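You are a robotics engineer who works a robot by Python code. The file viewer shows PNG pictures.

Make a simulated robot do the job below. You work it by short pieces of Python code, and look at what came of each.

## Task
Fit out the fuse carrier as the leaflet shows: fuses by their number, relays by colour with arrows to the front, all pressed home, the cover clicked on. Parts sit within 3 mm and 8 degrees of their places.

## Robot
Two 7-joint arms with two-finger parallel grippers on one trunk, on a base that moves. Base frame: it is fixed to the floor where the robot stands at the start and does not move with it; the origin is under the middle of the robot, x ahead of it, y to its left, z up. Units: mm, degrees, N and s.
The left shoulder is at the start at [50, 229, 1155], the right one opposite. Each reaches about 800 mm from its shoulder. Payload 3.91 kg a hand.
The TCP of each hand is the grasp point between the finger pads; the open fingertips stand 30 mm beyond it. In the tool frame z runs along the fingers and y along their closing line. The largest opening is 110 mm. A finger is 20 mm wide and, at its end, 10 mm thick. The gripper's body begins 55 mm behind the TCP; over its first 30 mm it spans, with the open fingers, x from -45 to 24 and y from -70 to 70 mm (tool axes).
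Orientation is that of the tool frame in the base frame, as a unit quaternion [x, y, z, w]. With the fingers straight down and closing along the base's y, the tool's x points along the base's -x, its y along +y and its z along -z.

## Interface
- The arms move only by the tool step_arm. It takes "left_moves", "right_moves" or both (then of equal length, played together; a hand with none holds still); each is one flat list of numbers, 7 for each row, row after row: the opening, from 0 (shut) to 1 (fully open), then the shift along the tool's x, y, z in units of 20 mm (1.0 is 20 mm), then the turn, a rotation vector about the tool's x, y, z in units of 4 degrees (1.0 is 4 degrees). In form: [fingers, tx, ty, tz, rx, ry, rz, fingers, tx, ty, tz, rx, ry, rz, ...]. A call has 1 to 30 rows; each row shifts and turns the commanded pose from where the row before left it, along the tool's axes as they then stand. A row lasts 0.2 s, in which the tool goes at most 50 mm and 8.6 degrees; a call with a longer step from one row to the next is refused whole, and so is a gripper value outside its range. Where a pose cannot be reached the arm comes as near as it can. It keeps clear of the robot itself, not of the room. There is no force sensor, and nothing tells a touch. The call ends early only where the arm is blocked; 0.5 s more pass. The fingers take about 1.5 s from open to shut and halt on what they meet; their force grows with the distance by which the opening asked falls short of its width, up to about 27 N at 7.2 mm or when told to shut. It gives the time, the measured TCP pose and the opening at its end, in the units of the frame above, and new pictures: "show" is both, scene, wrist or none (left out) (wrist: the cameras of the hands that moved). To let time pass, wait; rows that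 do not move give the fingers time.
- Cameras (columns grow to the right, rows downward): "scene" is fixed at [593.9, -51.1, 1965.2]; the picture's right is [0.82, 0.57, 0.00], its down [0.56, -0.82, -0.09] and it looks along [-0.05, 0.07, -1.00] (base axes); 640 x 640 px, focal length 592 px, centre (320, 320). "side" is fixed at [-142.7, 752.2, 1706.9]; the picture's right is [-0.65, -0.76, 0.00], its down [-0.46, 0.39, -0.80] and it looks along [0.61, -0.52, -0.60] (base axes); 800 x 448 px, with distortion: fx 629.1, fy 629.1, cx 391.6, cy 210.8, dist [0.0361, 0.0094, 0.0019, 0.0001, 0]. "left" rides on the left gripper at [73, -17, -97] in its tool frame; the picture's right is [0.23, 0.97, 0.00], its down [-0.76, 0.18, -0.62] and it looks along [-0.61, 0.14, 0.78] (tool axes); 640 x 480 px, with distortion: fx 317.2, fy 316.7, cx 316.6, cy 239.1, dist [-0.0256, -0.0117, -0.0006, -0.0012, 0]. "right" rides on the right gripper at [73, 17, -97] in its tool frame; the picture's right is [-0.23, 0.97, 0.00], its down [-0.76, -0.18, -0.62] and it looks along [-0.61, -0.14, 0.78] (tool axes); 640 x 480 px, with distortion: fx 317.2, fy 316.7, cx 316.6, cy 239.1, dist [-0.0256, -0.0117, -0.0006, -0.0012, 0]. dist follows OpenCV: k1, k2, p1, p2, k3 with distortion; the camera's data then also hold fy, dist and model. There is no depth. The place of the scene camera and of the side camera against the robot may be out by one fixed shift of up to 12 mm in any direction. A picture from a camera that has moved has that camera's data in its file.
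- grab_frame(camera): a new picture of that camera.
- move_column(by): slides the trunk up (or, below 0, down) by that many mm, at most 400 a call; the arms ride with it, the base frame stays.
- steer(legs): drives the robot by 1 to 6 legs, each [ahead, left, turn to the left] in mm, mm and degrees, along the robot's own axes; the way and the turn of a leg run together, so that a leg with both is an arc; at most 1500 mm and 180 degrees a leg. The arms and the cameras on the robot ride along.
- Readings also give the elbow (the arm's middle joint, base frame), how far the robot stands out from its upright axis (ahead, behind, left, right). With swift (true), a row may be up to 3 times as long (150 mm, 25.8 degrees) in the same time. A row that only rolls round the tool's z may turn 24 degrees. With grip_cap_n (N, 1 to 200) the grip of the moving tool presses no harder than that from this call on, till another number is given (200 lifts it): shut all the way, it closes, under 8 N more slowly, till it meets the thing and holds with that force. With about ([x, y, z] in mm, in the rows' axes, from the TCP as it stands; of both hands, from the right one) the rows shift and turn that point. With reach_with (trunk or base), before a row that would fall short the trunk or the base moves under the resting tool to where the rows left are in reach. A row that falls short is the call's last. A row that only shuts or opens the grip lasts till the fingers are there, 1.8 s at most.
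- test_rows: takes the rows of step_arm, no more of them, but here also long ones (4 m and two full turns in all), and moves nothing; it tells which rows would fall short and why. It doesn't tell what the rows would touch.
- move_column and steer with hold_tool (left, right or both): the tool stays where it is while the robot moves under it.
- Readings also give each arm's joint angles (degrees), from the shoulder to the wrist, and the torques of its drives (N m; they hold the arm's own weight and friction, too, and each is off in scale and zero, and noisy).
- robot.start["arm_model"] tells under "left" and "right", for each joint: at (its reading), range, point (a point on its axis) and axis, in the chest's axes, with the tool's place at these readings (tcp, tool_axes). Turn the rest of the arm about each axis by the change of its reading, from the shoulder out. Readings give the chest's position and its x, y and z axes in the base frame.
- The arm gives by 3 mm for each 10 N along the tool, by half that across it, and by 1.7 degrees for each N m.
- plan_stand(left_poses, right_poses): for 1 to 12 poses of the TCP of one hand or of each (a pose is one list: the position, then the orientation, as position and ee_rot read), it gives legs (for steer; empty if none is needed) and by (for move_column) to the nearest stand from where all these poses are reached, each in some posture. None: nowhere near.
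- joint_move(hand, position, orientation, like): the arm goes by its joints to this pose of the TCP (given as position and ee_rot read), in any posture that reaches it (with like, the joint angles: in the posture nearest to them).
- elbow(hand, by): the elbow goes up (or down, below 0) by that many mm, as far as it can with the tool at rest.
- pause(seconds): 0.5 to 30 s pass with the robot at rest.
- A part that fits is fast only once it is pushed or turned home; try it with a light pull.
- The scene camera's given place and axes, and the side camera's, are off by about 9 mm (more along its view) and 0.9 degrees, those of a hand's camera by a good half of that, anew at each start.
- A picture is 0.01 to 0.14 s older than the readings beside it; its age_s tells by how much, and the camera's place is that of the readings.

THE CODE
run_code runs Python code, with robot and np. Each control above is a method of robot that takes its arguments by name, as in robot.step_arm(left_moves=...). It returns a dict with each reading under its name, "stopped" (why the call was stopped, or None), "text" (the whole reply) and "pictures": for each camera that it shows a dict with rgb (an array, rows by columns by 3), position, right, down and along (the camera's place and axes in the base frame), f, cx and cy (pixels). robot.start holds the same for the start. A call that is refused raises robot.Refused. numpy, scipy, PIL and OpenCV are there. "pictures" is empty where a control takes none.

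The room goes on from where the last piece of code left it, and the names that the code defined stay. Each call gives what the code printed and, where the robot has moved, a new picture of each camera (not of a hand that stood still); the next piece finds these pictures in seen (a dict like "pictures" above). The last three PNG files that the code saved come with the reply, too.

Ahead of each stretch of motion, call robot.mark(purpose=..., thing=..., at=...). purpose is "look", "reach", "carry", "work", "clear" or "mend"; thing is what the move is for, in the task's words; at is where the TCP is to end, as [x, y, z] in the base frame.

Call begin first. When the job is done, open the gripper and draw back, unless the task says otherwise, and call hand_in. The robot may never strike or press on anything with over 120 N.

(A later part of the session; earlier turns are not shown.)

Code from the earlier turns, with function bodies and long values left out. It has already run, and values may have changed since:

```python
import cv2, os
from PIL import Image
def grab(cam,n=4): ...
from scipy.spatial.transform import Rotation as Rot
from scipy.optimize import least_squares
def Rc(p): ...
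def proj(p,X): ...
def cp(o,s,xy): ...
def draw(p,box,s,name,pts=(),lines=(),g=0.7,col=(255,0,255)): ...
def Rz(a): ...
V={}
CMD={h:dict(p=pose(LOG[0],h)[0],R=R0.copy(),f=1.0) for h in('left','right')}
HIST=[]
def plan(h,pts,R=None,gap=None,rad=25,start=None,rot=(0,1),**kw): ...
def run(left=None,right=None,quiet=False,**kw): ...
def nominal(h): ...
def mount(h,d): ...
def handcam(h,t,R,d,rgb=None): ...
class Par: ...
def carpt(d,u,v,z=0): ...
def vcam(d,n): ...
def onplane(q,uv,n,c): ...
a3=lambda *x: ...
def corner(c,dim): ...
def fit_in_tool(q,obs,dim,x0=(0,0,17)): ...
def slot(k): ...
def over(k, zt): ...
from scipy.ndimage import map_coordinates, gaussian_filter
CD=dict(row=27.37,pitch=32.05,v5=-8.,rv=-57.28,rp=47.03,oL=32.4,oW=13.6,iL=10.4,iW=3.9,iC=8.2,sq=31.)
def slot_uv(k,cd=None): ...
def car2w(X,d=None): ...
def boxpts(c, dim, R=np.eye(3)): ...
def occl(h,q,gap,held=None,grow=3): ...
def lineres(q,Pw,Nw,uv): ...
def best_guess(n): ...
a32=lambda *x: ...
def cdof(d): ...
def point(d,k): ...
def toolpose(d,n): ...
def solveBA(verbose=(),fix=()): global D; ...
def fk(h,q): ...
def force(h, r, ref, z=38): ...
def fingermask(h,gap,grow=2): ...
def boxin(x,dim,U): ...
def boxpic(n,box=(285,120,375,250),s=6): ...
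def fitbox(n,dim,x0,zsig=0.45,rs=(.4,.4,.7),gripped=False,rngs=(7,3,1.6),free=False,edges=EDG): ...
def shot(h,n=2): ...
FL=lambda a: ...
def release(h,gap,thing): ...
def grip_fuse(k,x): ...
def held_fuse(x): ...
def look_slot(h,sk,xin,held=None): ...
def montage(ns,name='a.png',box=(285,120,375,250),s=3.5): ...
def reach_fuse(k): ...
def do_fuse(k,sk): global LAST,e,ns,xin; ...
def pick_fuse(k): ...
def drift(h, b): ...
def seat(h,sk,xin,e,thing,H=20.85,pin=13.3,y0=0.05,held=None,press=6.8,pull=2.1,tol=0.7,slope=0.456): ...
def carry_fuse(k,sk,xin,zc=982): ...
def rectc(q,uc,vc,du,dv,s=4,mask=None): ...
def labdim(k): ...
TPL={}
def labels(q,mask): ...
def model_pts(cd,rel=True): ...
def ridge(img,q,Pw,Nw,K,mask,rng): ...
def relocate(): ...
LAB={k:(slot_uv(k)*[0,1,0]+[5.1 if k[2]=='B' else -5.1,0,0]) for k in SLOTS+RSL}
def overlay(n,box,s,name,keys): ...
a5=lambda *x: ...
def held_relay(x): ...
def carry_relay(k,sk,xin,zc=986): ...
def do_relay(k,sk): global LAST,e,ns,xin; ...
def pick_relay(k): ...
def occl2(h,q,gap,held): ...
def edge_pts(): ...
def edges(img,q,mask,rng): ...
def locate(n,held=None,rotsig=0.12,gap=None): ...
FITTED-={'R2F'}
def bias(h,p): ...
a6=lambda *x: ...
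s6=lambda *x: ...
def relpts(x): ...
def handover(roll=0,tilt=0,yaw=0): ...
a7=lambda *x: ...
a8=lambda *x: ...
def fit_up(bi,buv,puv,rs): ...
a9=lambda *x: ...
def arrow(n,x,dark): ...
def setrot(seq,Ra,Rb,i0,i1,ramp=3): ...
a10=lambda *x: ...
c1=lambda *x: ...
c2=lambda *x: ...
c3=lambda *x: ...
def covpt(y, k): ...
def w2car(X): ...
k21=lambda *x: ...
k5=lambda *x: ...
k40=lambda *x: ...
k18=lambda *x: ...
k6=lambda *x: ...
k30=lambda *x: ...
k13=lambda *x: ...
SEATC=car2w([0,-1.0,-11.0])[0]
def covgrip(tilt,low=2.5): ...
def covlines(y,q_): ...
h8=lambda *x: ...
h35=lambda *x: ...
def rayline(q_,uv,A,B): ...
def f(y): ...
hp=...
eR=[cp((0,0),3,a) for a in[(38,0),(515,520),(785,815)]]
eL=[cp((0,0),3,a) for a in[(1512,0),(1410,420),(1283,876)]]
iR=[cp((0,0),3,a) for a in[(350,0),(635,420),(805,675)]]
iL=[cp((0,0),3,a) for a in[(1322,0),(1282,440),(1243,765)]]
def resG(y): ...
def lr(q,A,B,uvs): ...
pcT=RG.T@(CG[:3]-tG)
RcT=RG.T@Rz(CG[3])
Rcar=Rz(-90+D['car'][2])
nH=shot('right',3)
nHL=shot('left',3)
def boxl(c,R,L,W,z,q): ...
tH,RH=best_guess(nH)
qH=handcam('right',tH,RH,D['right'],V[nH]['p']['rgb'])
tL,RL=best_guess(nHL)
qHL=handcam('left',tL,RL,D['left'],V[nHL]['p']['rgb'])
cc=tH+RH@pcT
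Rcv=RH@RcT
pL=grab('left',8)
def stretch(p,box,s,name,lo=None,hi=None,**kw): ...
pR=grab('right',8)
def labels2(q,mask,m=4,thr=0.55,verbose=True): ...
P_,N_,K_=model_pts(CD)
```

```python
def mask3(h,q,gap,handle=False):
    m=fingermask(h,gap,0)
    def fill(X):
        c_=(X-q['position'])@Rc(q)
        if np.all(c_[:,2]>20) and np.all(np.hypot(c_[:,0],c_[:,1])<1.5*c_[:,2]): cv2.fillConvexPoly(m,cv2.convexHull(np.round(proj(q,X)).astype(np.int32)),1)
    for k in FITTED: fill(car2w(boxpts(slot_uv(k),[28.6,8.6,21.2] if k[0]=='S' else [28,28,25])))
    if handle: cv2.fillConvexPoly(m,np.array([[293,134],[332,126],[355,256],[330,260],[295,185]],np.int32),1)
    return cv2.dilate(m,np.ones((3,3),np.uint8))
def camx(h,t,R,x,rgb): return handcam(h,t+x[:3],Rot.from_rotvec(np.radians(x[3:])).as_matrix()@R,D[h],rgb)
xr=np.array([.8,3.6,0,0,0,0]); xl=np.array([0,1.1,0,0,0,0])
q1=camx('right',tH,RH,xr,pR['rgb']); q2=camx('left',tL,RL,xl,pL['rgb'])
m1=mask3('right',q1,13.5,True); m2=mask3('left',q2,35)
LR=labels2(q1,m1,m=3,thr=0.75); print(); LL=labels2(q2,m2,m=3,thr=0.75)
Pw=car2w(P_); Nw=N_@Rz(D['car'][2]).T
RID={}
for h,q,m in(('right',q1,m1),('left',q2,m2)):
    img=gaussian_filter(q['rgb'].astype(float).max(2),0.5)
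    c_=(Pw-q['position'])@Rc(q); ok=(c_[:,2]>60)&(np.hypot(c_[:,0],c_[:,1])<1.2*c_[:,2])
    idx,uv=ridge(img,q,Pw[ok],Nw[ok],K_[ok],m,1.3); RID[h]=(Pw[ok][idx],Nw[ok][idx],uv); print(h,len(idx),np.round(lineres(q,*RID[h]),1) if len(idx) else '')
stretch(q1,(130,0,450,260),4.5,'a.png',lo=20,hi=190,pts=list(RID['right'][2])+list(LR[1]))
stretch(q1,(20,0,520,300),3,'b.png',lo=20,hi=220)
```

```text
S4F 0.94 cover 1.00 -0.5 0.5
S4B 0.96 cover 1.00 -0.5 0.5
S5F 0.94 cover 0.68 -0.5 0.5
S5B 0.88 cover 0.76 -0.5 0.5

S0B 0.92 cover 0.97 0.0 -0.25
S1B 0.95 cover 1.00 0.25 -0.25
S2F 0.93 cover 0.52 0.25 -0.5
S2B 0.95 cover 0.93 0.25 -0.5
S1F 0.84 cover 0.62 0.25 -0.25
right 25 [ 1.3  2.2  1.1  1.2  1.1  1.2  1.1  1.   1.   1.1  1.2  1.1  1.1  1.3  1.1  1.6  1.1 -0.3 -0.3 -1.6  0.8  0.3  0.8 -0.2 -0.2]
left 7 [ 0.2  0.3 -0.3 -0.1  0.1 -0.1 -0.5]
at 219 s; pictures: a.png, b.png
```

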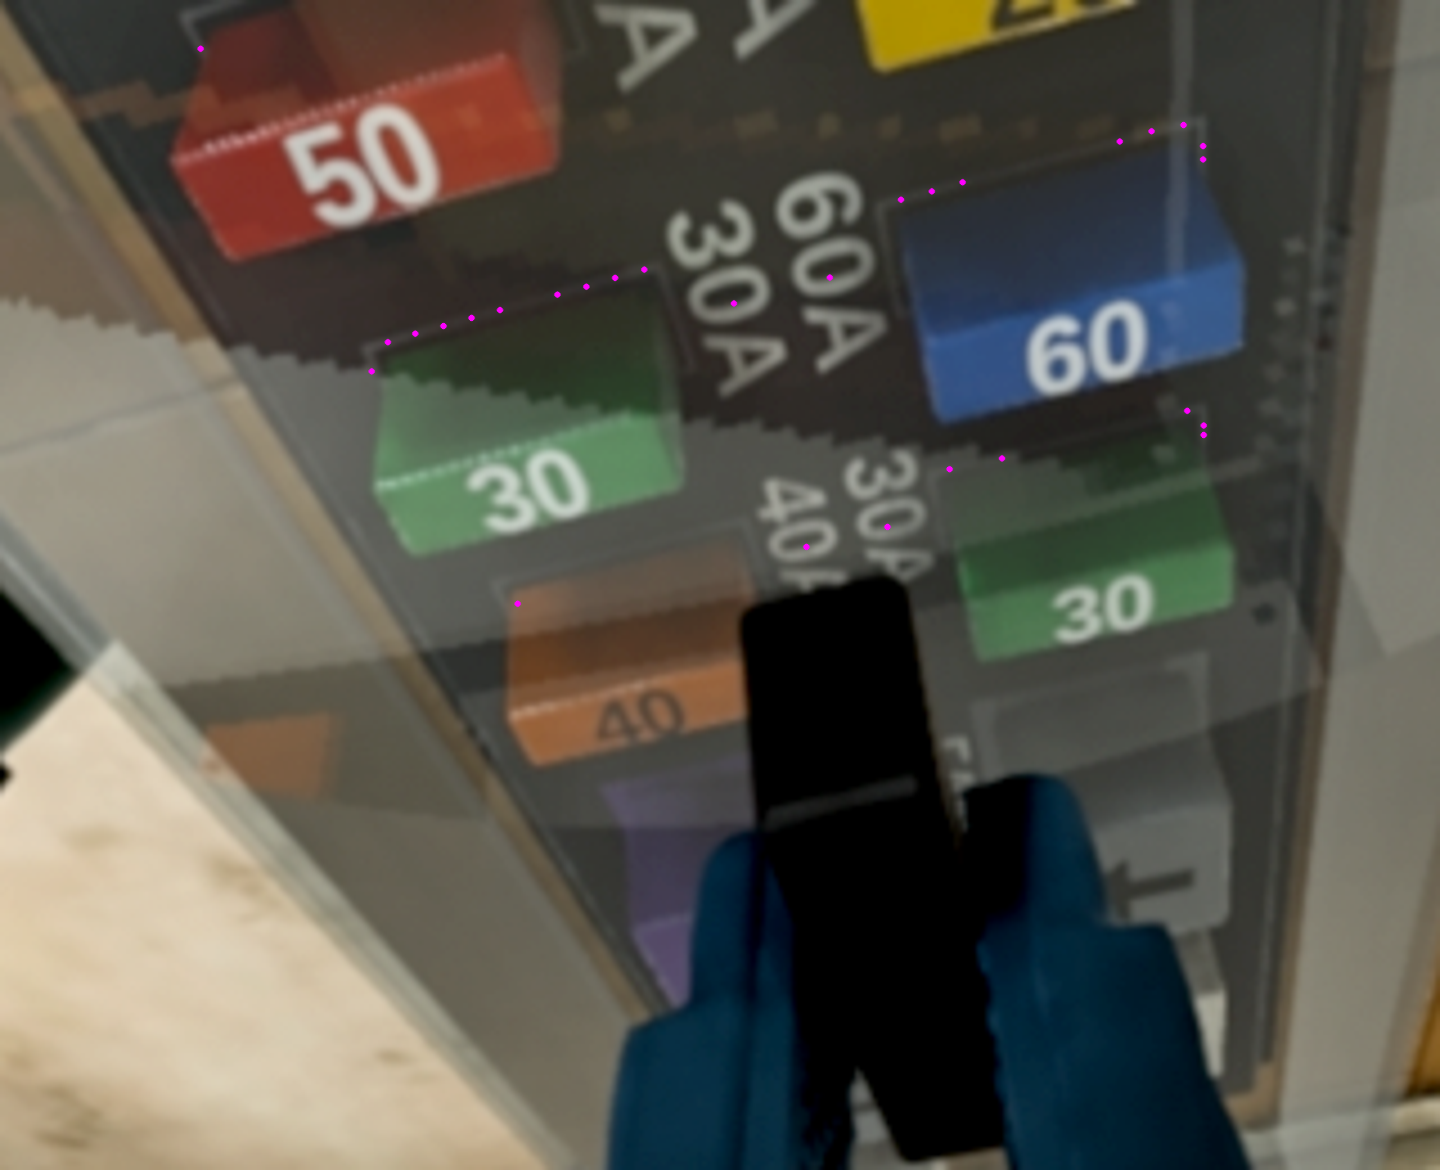

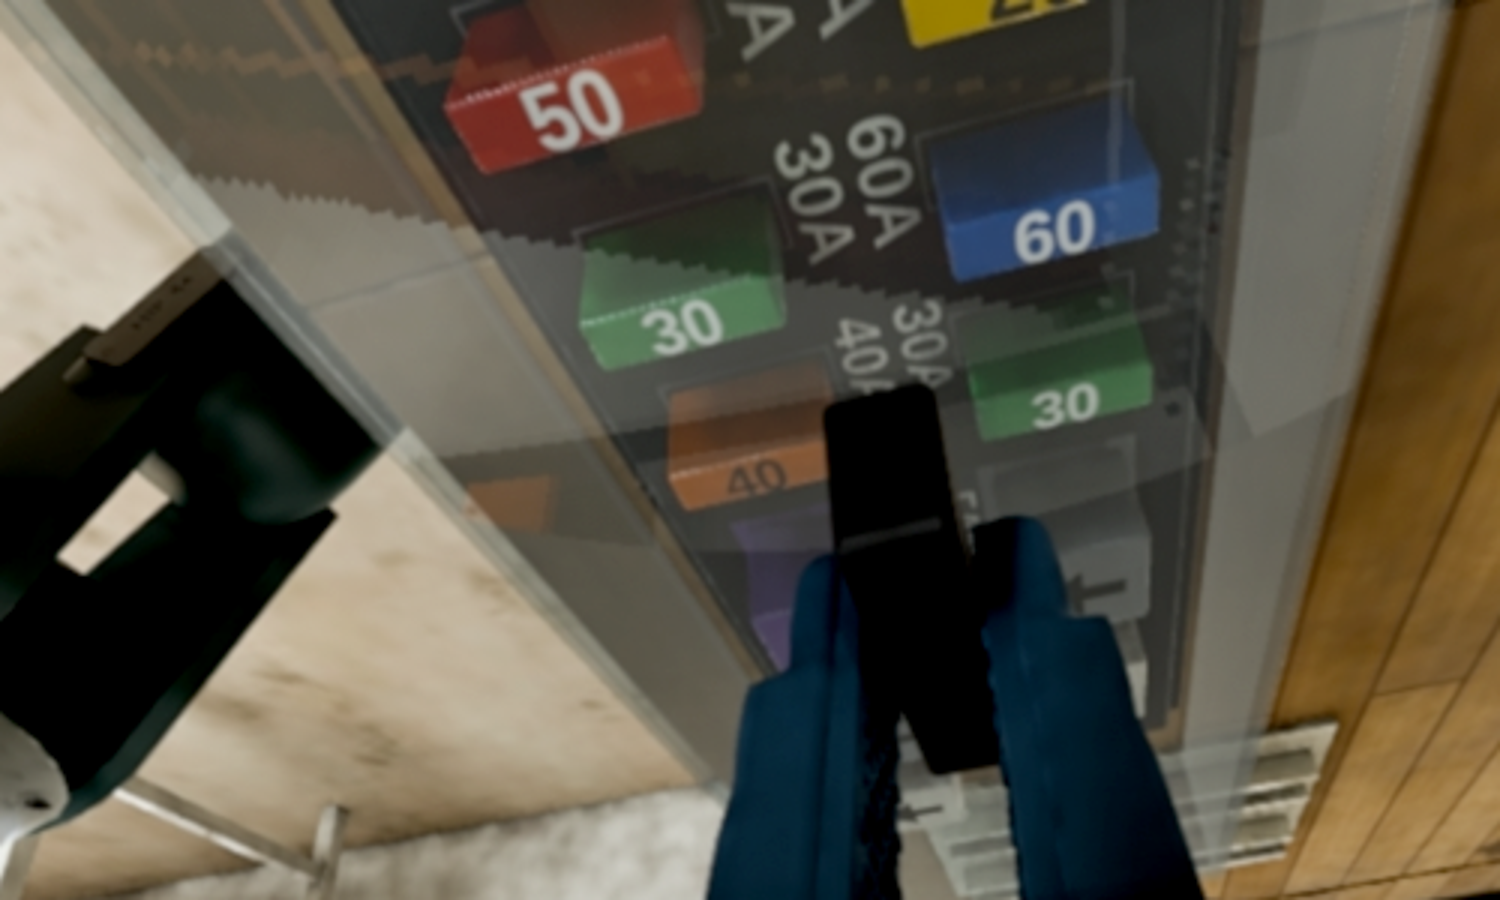

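```python
cR=lambda *a:[cp((20,0),3,x) for x in a]; cL=lambda *a:[cp((0,50),5.5,x) for x in a]
def carp(u,v,z): return SEATC+Rz(D['car'][2])@np.array([u,v,z])   # about the deck centre, z from the ledge
def fitcov(xr0,xl0,obsR,obsL,tH,RH,tL,RL,LR,LL,RID):
    def parts(y):
        qr=camx('right',tH,RH,y[:6],None); ql=camx('left',tL,RL,y[6:12],None)
        c=SEATC+y[12:15]; R=Rot.from_rotvec(np.radians(y[15:18])).as_matrix()@Rz(D['car'][2]); L,W,H,wall,lw,ll=y[18:24]
        cv=lambda u,v,z:c+R@np.array([u,v,z]); return qr,ql,c,R,L,W,H,wall,lw,ll,cv
    def res(y):
        qr,ql,c,R,L,W,H,wall,lw,ll,cv=parts(y); r={}
        r['labR']=(proj(qr,LR[0])-LR[1]).ravel()/.3; r['labL']=(proj(ql,LL[0])-LL[1]).ravel()/.3
        r['ridR']=lineres(qr,*RID['right'])/.6; r['ridL']=lineres(ql,*RID['left'])/.6
        r['ledgeR']=np.r_[lr(qr,carp(-lw/2,100,0),carp(-lw/2,-100,0),obsR['lF']),lr(qr,carp(lw/2,100,0),carp(lw/2,-100,0),obsR['lB'])]/.8
        r['topR']=np.r_[lr(qr,cv(-W/2,100,H),cv(-W/2,-100,H),eR),lr(qr,cv(W/2,100,H),cv(W/2,-100,H),eL),(proj(qr,cv(W/2,-L/2,H)[None])[0]-hp['c.tFL'])]/.7
        r['inR']=np.r_[lr(qr,cv(-W/2+wall,100,0),cv(-W/2+wall,-100,0),iR),lr(qr,cv(W/2-wall,100,0),cv(W/2-wall,-100,0),iL)]/.7
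        r['hand']=np.r_[proj(qr,cv(-6.7,y[24],H)[None])[0]-hp['h.bNR'],proj(qr,cv(6.7,y[24],H)[None])[0]-hp['h.bNL'],y[24]-29.5]/1.
        r['ledgeL']=np.r_[proj(ql,carp(-lw/2,ll/2,0)[None])[0]-obsL['lN'],proj(ql,carp(lw/2,ll/2,0)[None])[0]-obsL['lB']]/.7
        r['covL']=np.r_[proj(ql,cv(-W/2,L/2,0)[None])[0]-obsL['cN'],proj(ql,cv(W/2,L/2,0)[None])[0]-obsL['cB'],lr(ql,cv(-W/2,0,0),cv(-W/2,100,0),obsL['eN']),lr(ql,cv(W/2-wall,0,0),cv(W/2-wall,100,0),obsL['eB']),lr(ql,cv(-50,L/2,H),cv(50,L/2,H),obsL['tE'])/2]/.7
        Rt=Rot.from_rotvec(np.radians(y[3:6])).as_matrix()@RH; tt=tH+y[:3]
        r['grip']=np.r_[(Rt.T@(c-tt)-pcT)/[2,.5,1],np.degrees(Rot.from_matrix(R@Rz(-90)@(Rt@RcT).T).as_rotvec())/[.5,.3,.3]]
        r['prior']=np.r_[y[:3]/2,y[3:6]/.2,y[6:9]/1.2,y[9:12]/.15,(L-361.6)/1,(W-117.9)/.7,(H-40.7)/1,(wall-2.5)/.3,(lw-122.6)/.7,(ll-367.2)/1]
        return r
    y0=np.r_[xr0,xl0,0,2,21,0,0,0,361.6,117.9,40.7,2.5,122.6,367.2,29.5]
    s=least_squares(lambda y:np.concatenate(list(res(y).values())),y0,loss='soft_l1')
    sd=np.sqrt(np.diag(np.linalg.inv(s.jac.T@s.jac)))
    for k,v in res(s.x).items(): print(k,np.round(v,1))
    print('right',s.x[:6],'left',s.x[6:12]); print('cover off',s.x[12:15],'rot',s.x[15:18],'sd',sd[12:18]); print('dims',s.x[18:])
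    return s.x,parts(s.x)
obsR=dict(lF=cR((333,0),(560,350),(770,668)),lB=cR((1243,0),(1213,420),(1177,700)))
obsL=dict(lN=cp((80,40),10,(850,275)),lB=cp((90,190),10,(840,405)),cN=cp((80,40),10,(720,400)),cB=cp((90,190),10,(752,558)),eN=cL((0,5),(400,85)),eB=cL((0,897),(450,987)),tE=[cp((90,190),10,(350,0)),cp((90,190),10,(478,780))])
yfit,PT=fitcov(xr,xl,obsR,obsL,tH,RH,tL,RL,LR,LL,RID)
qr,ql,c,R,L,W,H,wall,lw,ll,cv=PT; qr['rgb']=pR['rgb']; ql['rgb']=pL['rgb']
for q,nm,box,s_ in((qr,'a.png',(20,0,520,320),3),(ql,'b.png',(0,20,220,300),4.5)):
    Ls=boxl(c,R,W-2*wall if q is qr else W,L-2*wall if q is qr else L,0,q)+boxl(c,R,W,L,H,q)+boxl(SEATC,Rz(D['car'][2]),lw,ll,0,q)
    stretch(q,box,s_,nm,lines=Ls,lo=0,hi=220 if q is qr else 130)
```

```text
labR [ 0.1  0.3  0.6  0.2  0.3  0.   1.  -0. ]
labL [ 0.5  0.4  0.2  0.2 -0.  -0.5 -0.   0.  -0.3 -0.4]
ridR [-0.1  1.9 -0.2  0.1 -0.1  0.  -0.1 -0.3 -0.4 -0.1 -0.  -0.2 -0.2  0.1 -0.2  0.5 -0.2  0.2  0.2 -4.   0.1 -0.7  0.2  0.2  0.2]
ridL [ 0.2  0.3 -0.  -0.2 -0.  -0.3  0. ]
ledgeR [-0.2 -1.3 -3.3 -0.9 -3.1  0.4]
topR [-0.3 -1.2  1.2 -0.1 -1.   0.5  0.5  0.2]
inR [ 0.6 -0.4  0.5  1.1 -1.  -0.5]
hand [ 0.2 -0.7 -0.   0.1 -1.5]
ledgeL [ 0.   0.5  0.  -0. ]
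covL [-0.7  1.7 -0.6 -0.3 -0.1  0.9 -1.4  0.6  0.6  0.6]
grip [ 0.8 -0.1 -0.3 -0.2 -0.1 -0.1]
prior [ 0.6  1.4 -0.3 -0.3  0.5 -0.3  0.5  0.6 -0.6  0.3  0.1 -0.5  0.6  0.9  0.6 -0.3  0.3 -0.2]
right [ 1.26  2.8  -0.59 -0.07  0.1  -0.06] left [ 0.58  0.76 -0.71  0.04  0.01 -0.08]
cover off [ 0.81  2.65 20.79] rot [-0.09 -0.26  0.03] sd [0.15 0.66 0.58 0.18 0.25 0.13]
dims [362.25 118.56  41.32   2.41 122.81 367.04  28.01]
at 219 s; pictures: a.png, b.png
```

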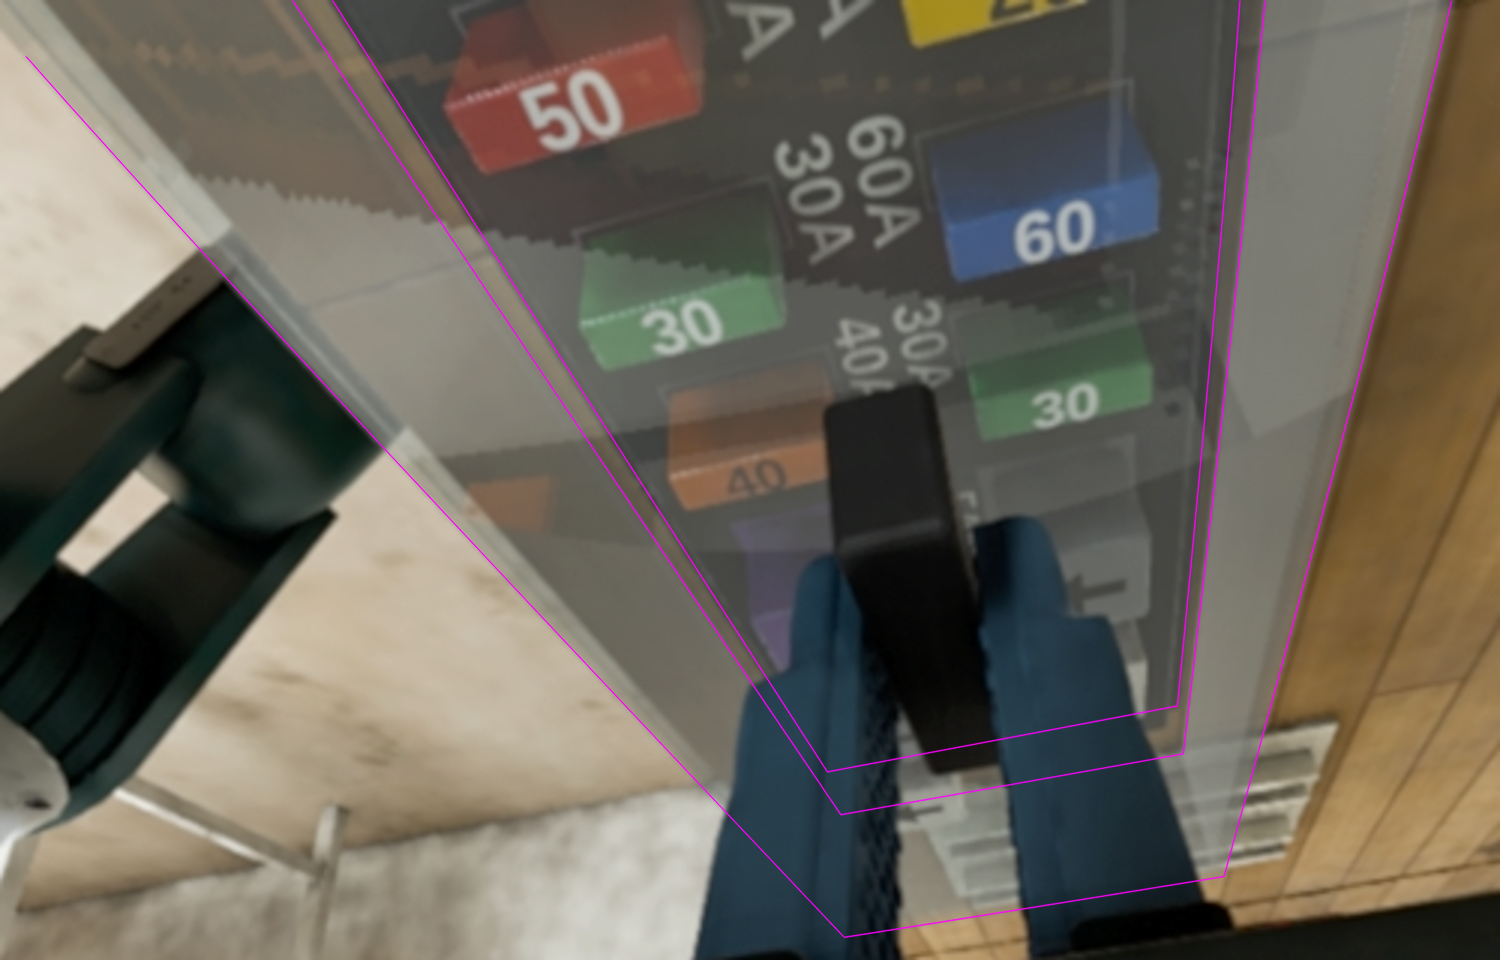

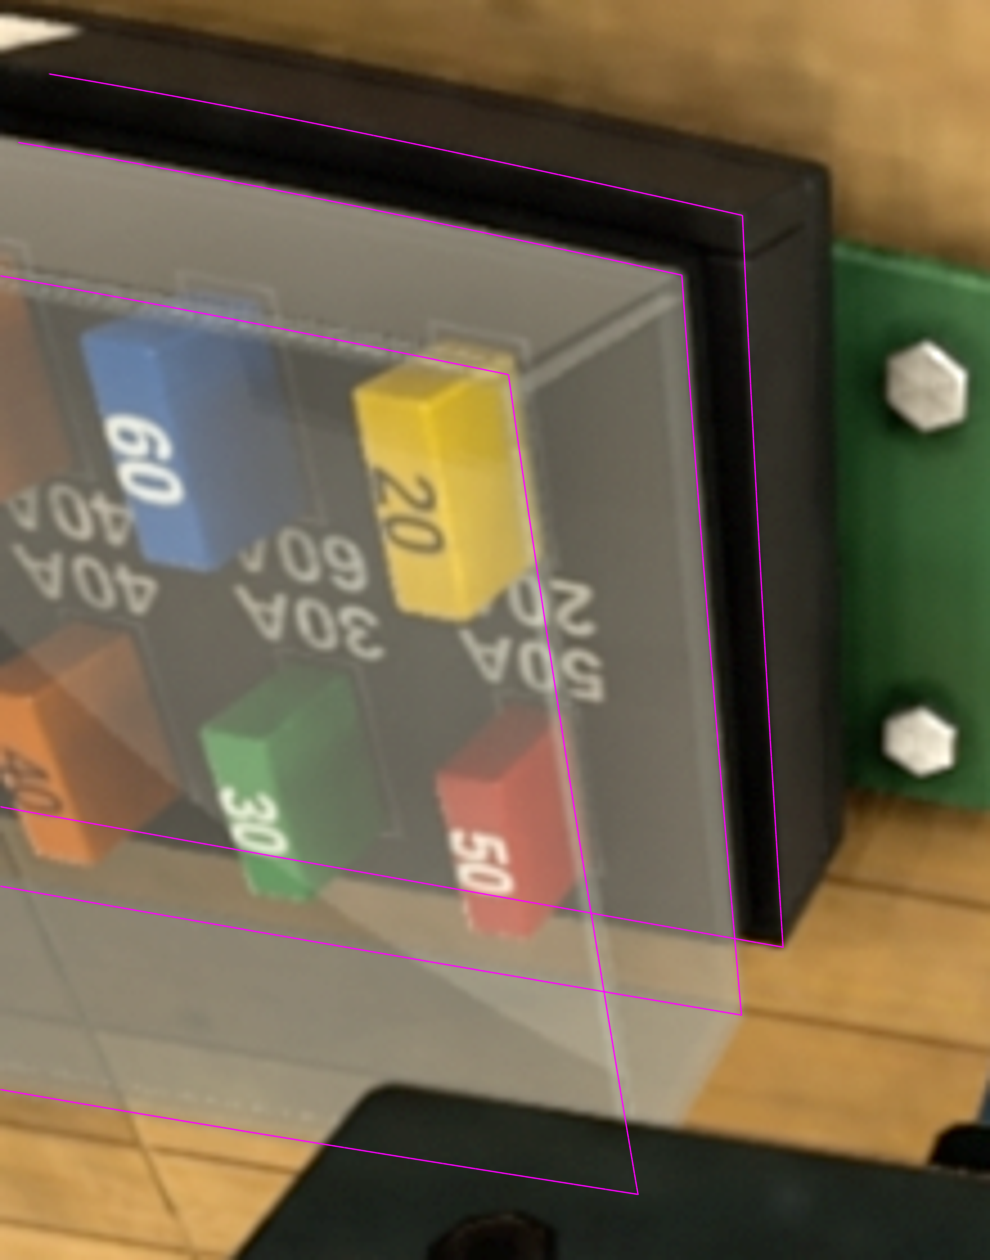

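```python
rH=HIST[-1]['r']
dR=Rot.from_rotvec(np.radians([0.05,0.22,0])).as_matrix()
Rn=dR@CMD['right']['R']
cen=CMD['right']['p']+CMD['right']['R']@pcT
tgt=cen+np.array([-0.8,-2.7,-8.0])-Rn@pcT
robot.mark(purpose='carry',thing='cover',at=FL(tgt))
r=run(right=plan('right',[tgt],R=Rn,vmax=20,acc=80,n=4))
rH2=r
nH2=shot('right',5); nHL2=shot('left',5)
tH2,RH2=best_guess(nH2); tL2,RL2=best_guess(nHL2); print(tH2-tH, tL2-tL)
pR2=V[nH2]['p']; pL2=V[nHL2]['p']
stretch(pL2,(80,40,200,140),10,'a.png',lo=0,hi=110)
stretch(pL2,(90,190,210,290),10,'b.png',lo=0,hi=130)
stretch(pR2,(20,0,520,300),3,'c.png',lo=20,hi=220);
```

```text
t=220.0 n=4 right cmd [546.02  14.65 971.28] err [ 0.08 -0.75  0.32] rot [0.19 0.07 0.19] gap 13.5 T [12.36, 3.18, 6.62, -1.78, -0.19, 0.15, -0.03] 
[-1.11 -2.45 -9.69] [-0.02 -0.14  0.09]
at 220 s; pictures: scene, right, side, a.png, b.png, c.png
```

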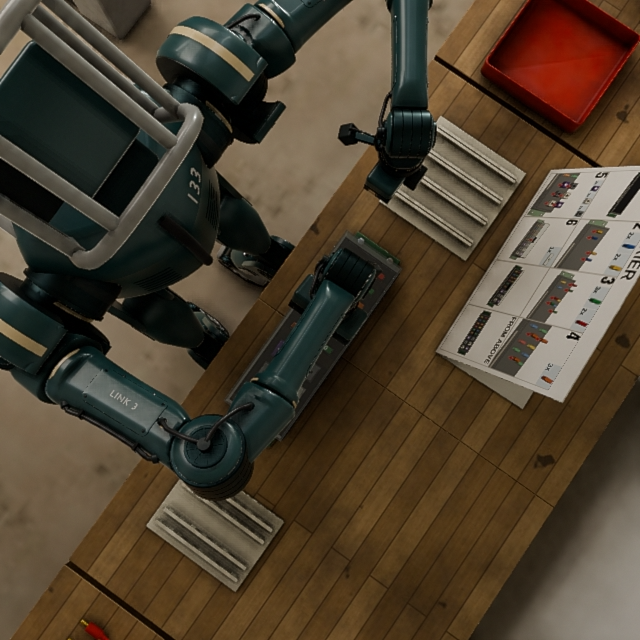

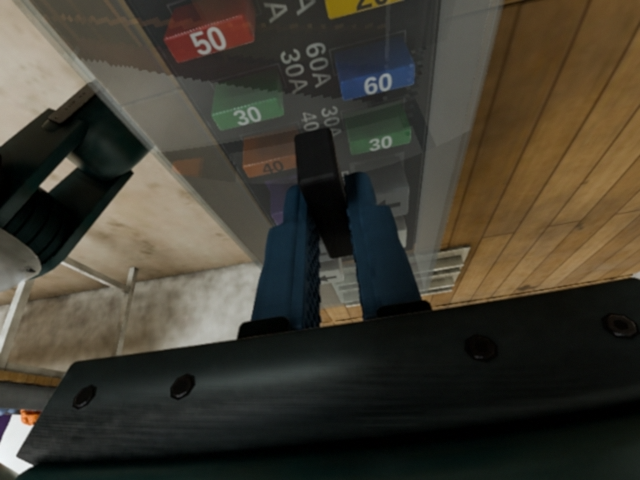

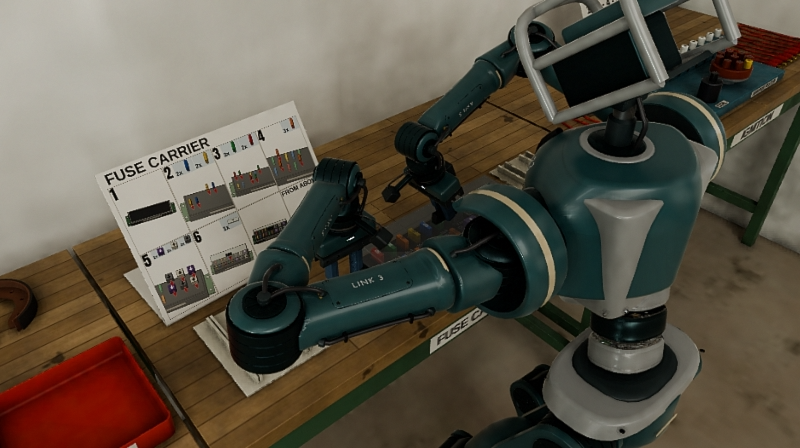

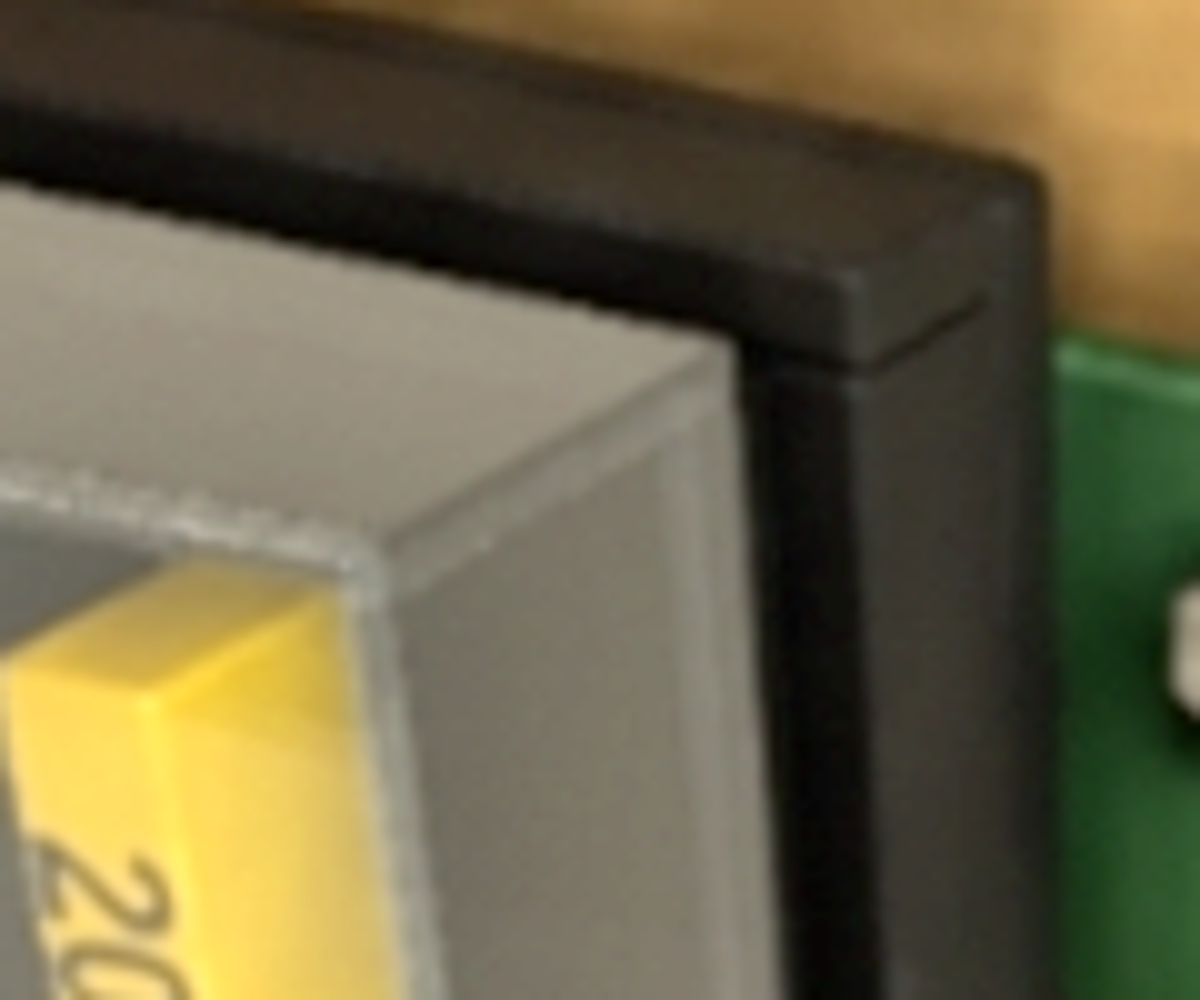

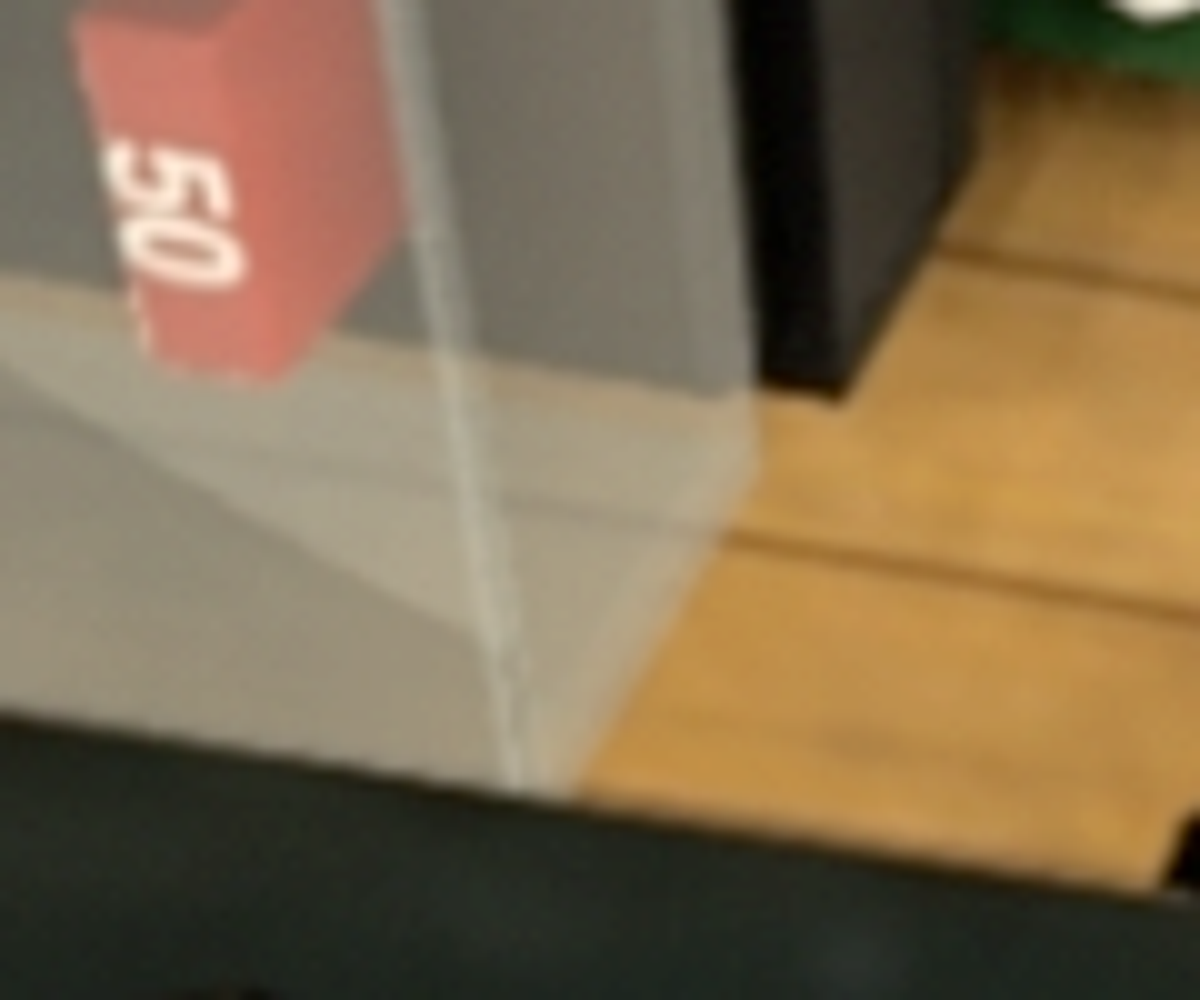

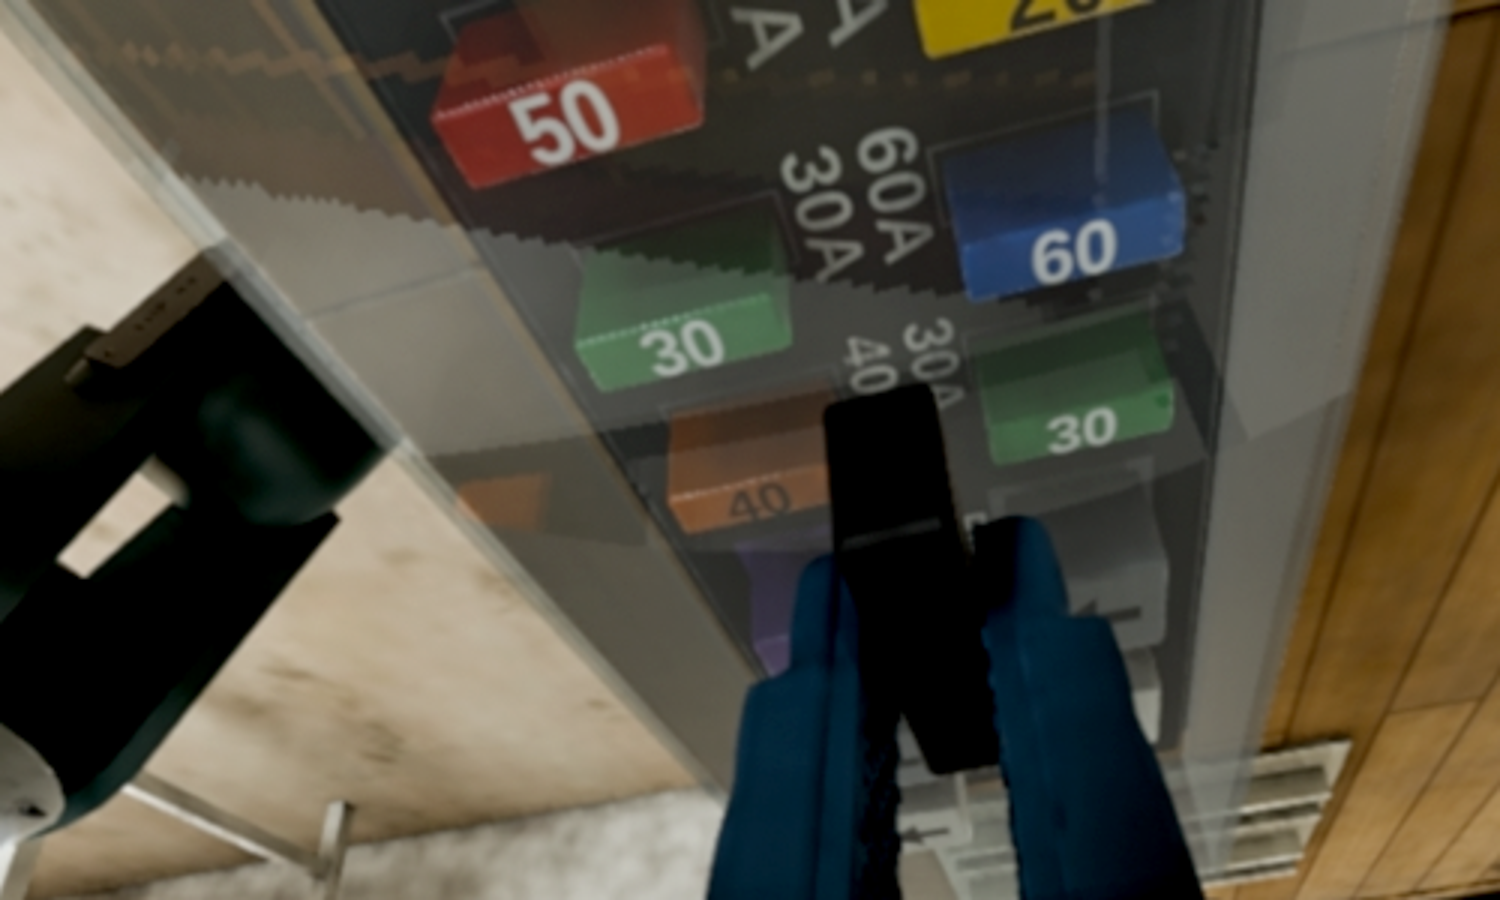

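```python
xr=yfit[:6].copy(); xr[2]+=0.8; xl=yfit[6:12].copy()
q1=camx('right',tH2,RH2,xr,pR2['rgb']); q2=camx('left',tL2,RL2,xl,pL2['rgb'])
m1=mask3('right',q1,13.5,True); m2=mask3('left',q2,35)
LR2=labels2(q1,m1,m=3,thr=0.8); print(); LL2=labels2(q2,m2,m=3,thr=0.8)
RID2={}
for h,q,m in(('right',q1,m1),('left',q2,m2)):
    img=gaussian_filter(q['rgb'].astype(float).max(2),0.5)
    c_=(Pw-q['position'])@Rc(q); ok=(c_[:,2]>60)&(np.hypot(c_[:,0],c_[:,1])<1.2*c_[:,2])
    idx,uv=ridge(img,q,Pw[ok],Nw[ok],K_[ok],m,1.5); RID2[h]=(Pw[ok][idx],Nw[ok][idx],uv)
obsR2=dict(lF=cR((315,0),(545,350)),lB=cR((1260,0),(1188,700)))
obsL2=dict(lN=cp((80,40),10,(852,274)),lB=cp((90,190),10,(843,404)),cN=cp((80,40),10,(735,337)),cB=cp((90,190),10,(762,468)),eN=[cp((80,40),10,(0,178)),cp((80,40),10,(400,264))],eB=[cp((90,190),10,(0,310)),cp((90,190),10,(400,385))],tE=[cp((90,190),10,(388,0)),cp((90,190),10,(510,780))])
yfit2,PT=fitcov(xr,xl,obsR2,obsL2,tH2,RH2,tL2,RL2,LR2,LL2,RID2)
```

```text
S4F 0.92 cover 1.00 -0.5 0.5
S4B 0.95 cover 1.00 -0.75 0.5
S5F 0.95 cover 0.47 -0.5 0.75
S5B 0.81 cover 0.68 -0.75 0.75

S0B 0.90 cover 0.96 -0.5 0.0
S1B 0.94 cover 1.00 -0.25 0.0
S2F 0.92 cover 0.53 -0.25 0.25
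S2B 0.95 cover 0.93 -0.25 0.25
S1F 0.83 cover 0.62 -0.25 0.25
labR [ 0.1  0.3  0.5  0.2 -0.2 -0.   0.3 -0.1]
labL [ 0.   0.9 -0.1  0.3 -0.  -0.2 -0.   0.3 -0.2 -0. ]
ridR [ 0.1  0.4 -0.   0.1  0.1 -0.2 -0.1  0.1 -0.3 -0.4  0.  -0.1  0.   0.  -0.  -0.1  0.1  0.1  0.1 -0.2  0.2 -2.6  0.8  0.8]
ridL [-0.4 -0.7 -0.2 -0.2 -0.   0.3 -0.2 -4.   0.9  1.1  1.  -3.3 -3.3 -0.4 -0.6 -0.5  1.3  0.1 -0.4 -0.8 -0.3 -0.2]
ledgeR [ 0.5 -0.4  3.1  1. ]
topR [-0.2 -1.3  1.   0.  -1.   0.5  0.5  0.2]
inR [ 0.6 -0.5  0.3  1.4 -0.8 -0.4]
hand [ 0.1 -0.7 -0.2  0.1 -1.8]
ledgeL [ 0.2  1.4 -0.4 -0.2]
covL [-0.8  0.3 -0.4 -0.1 -0.5 -0.3  0.   0.5  0.6  0.8]
grip [ 0.9 -0.2 -0.1 -0.3 -0.3 -0.1]
prior [ 0.8  1.3  0.5 -0.2 -0.8 -0.1  0.3  0.9 -0.2  0.1 -0.  -0.1  0.8  1.4  0.6 -0.3 -0.1 -0.1]
right [ 1.61  2.67  0.94 -0.04 -0.16 -0.03] left [ 0.33  1.02 -0.29  0.02 -0.01 -0.02]
cover off [-0.58  0.48 12.41] rot [0.08 0.14 0.13] sd [0.15 0.69 0.6  0.18 0.26 0.13]
dims [362.36 118.86  41.33   2.4  122.54 367.11  27.69]
at 220 s; pictures: none, as the robot has not moved
```

```python
Rn=Rot.from_rotvec(np.radians([-0.05,-0.08,-0.1])).as_matrix()@CMD['right']['R']
cen=CMD['right']['p']+CMD['right']['R']@pcT
PN=cen+np.array([0.45,-0.5,-12.4])-Rn@pcT
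robot.mark(purpose='carry',thing='cover',at=FL(PN))
r=run(right=plan('right',[PN],R=Rn,vmax=16,acc=80,n=6))
rN=r; print('force',force('right',r,rH2))
def covnow(tag=''):
    global pR3,pL3
    a=shot('right',4); b=shot('left',4); t3,R3=best_guess(a); pR3=V[a]['p']; pL3=V[b]['p']
    x=yfit2[:6].copy(); x[2]=0.3
    q=camx('right',t3,R3,x,pR3['rgb']); m=mask3('right',q,13.5,True); LB=labels2(q,m,m=3,thr=0.8,verbose=False)
    img=gaussian_filter(q['rgb'].astype(float).max(2),0.5); c_=(Pw-q['position'])@Rc(q); ok=(c_[:,2]>60)&(np.hypot(c_[:,0],c_[:,1])<1.2*c_[:,2])
    idx,uv=ridge(img,q,Pw[ok],Nw[ok],K_[ok],m,1.8); rid=(Pw[ok][idx],Nw[ok][idx],uv)
    f=lambda y:np.r_[(proj(camx('right',t3,R3,y,None),LB[0])-LB[1]).ravel()/.3,lineres(camx('right',t3,R3,y,None),*rid)/.6,(y[:3]-x[:3])/1.5,y[3:]/.15]
    y=least_squares(f,x,loss='soft_l1').x
    print(tag,'labels',len(LB[0]),'pts',len(idx),'tool vs last hover',t3+y[:3]-(tH2+yfit2[:3]),'readings',t3-tH2)
    ql=PT[1]; S=Rz(D['car'][2]); Ls=boxl(SEATC,S,118.8,362.3,0,ql)+boxl(SEATC,S,118.8,362.3,41.3,ql)+boxl(SEATC,S,122.6,367.1,0,ql)
    A=stretch(pL3,(80,40,200,140),6,None,lo=0,hi=110); B=stretch(pL3,(90,190,210,290),6,None,lo=0,hi=130)
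    A2=stretch(pL3,(80,40,200,140),6,None,lo=0,hi=110,lines=Ls); B2=stretch(pL3,(90,190,210,290),6,None,lo=0,hi=130,lines=Ls)
    Image.fromarray(np.vstack([np.hstack([A,B]),np.hstack([A2,B2])])).save('a.png')
    stretch(pR3,(20,0,520,300),3,'c.png',lo=20,hi=220)
covnow()
```

```text
t=221.4 n=6 right cmd [546.38  14.22 958.88] err [-0.58 -0.22  2.92] rot [ 0.06 -0.18  0.28] gap 13.5 T [10.93, 2.52, 5.49, -1.42, -0.03, -0.28, 0.02] 
force [-0.74 -0.11 -4.91]
 labels 4 pts 30 tool vs last hover [  0.57  -0.27 -10.34] readings [ 0.74  0.41 -9.16]
at 221 s; pictures: scene, right, side, a.png, c.png
```

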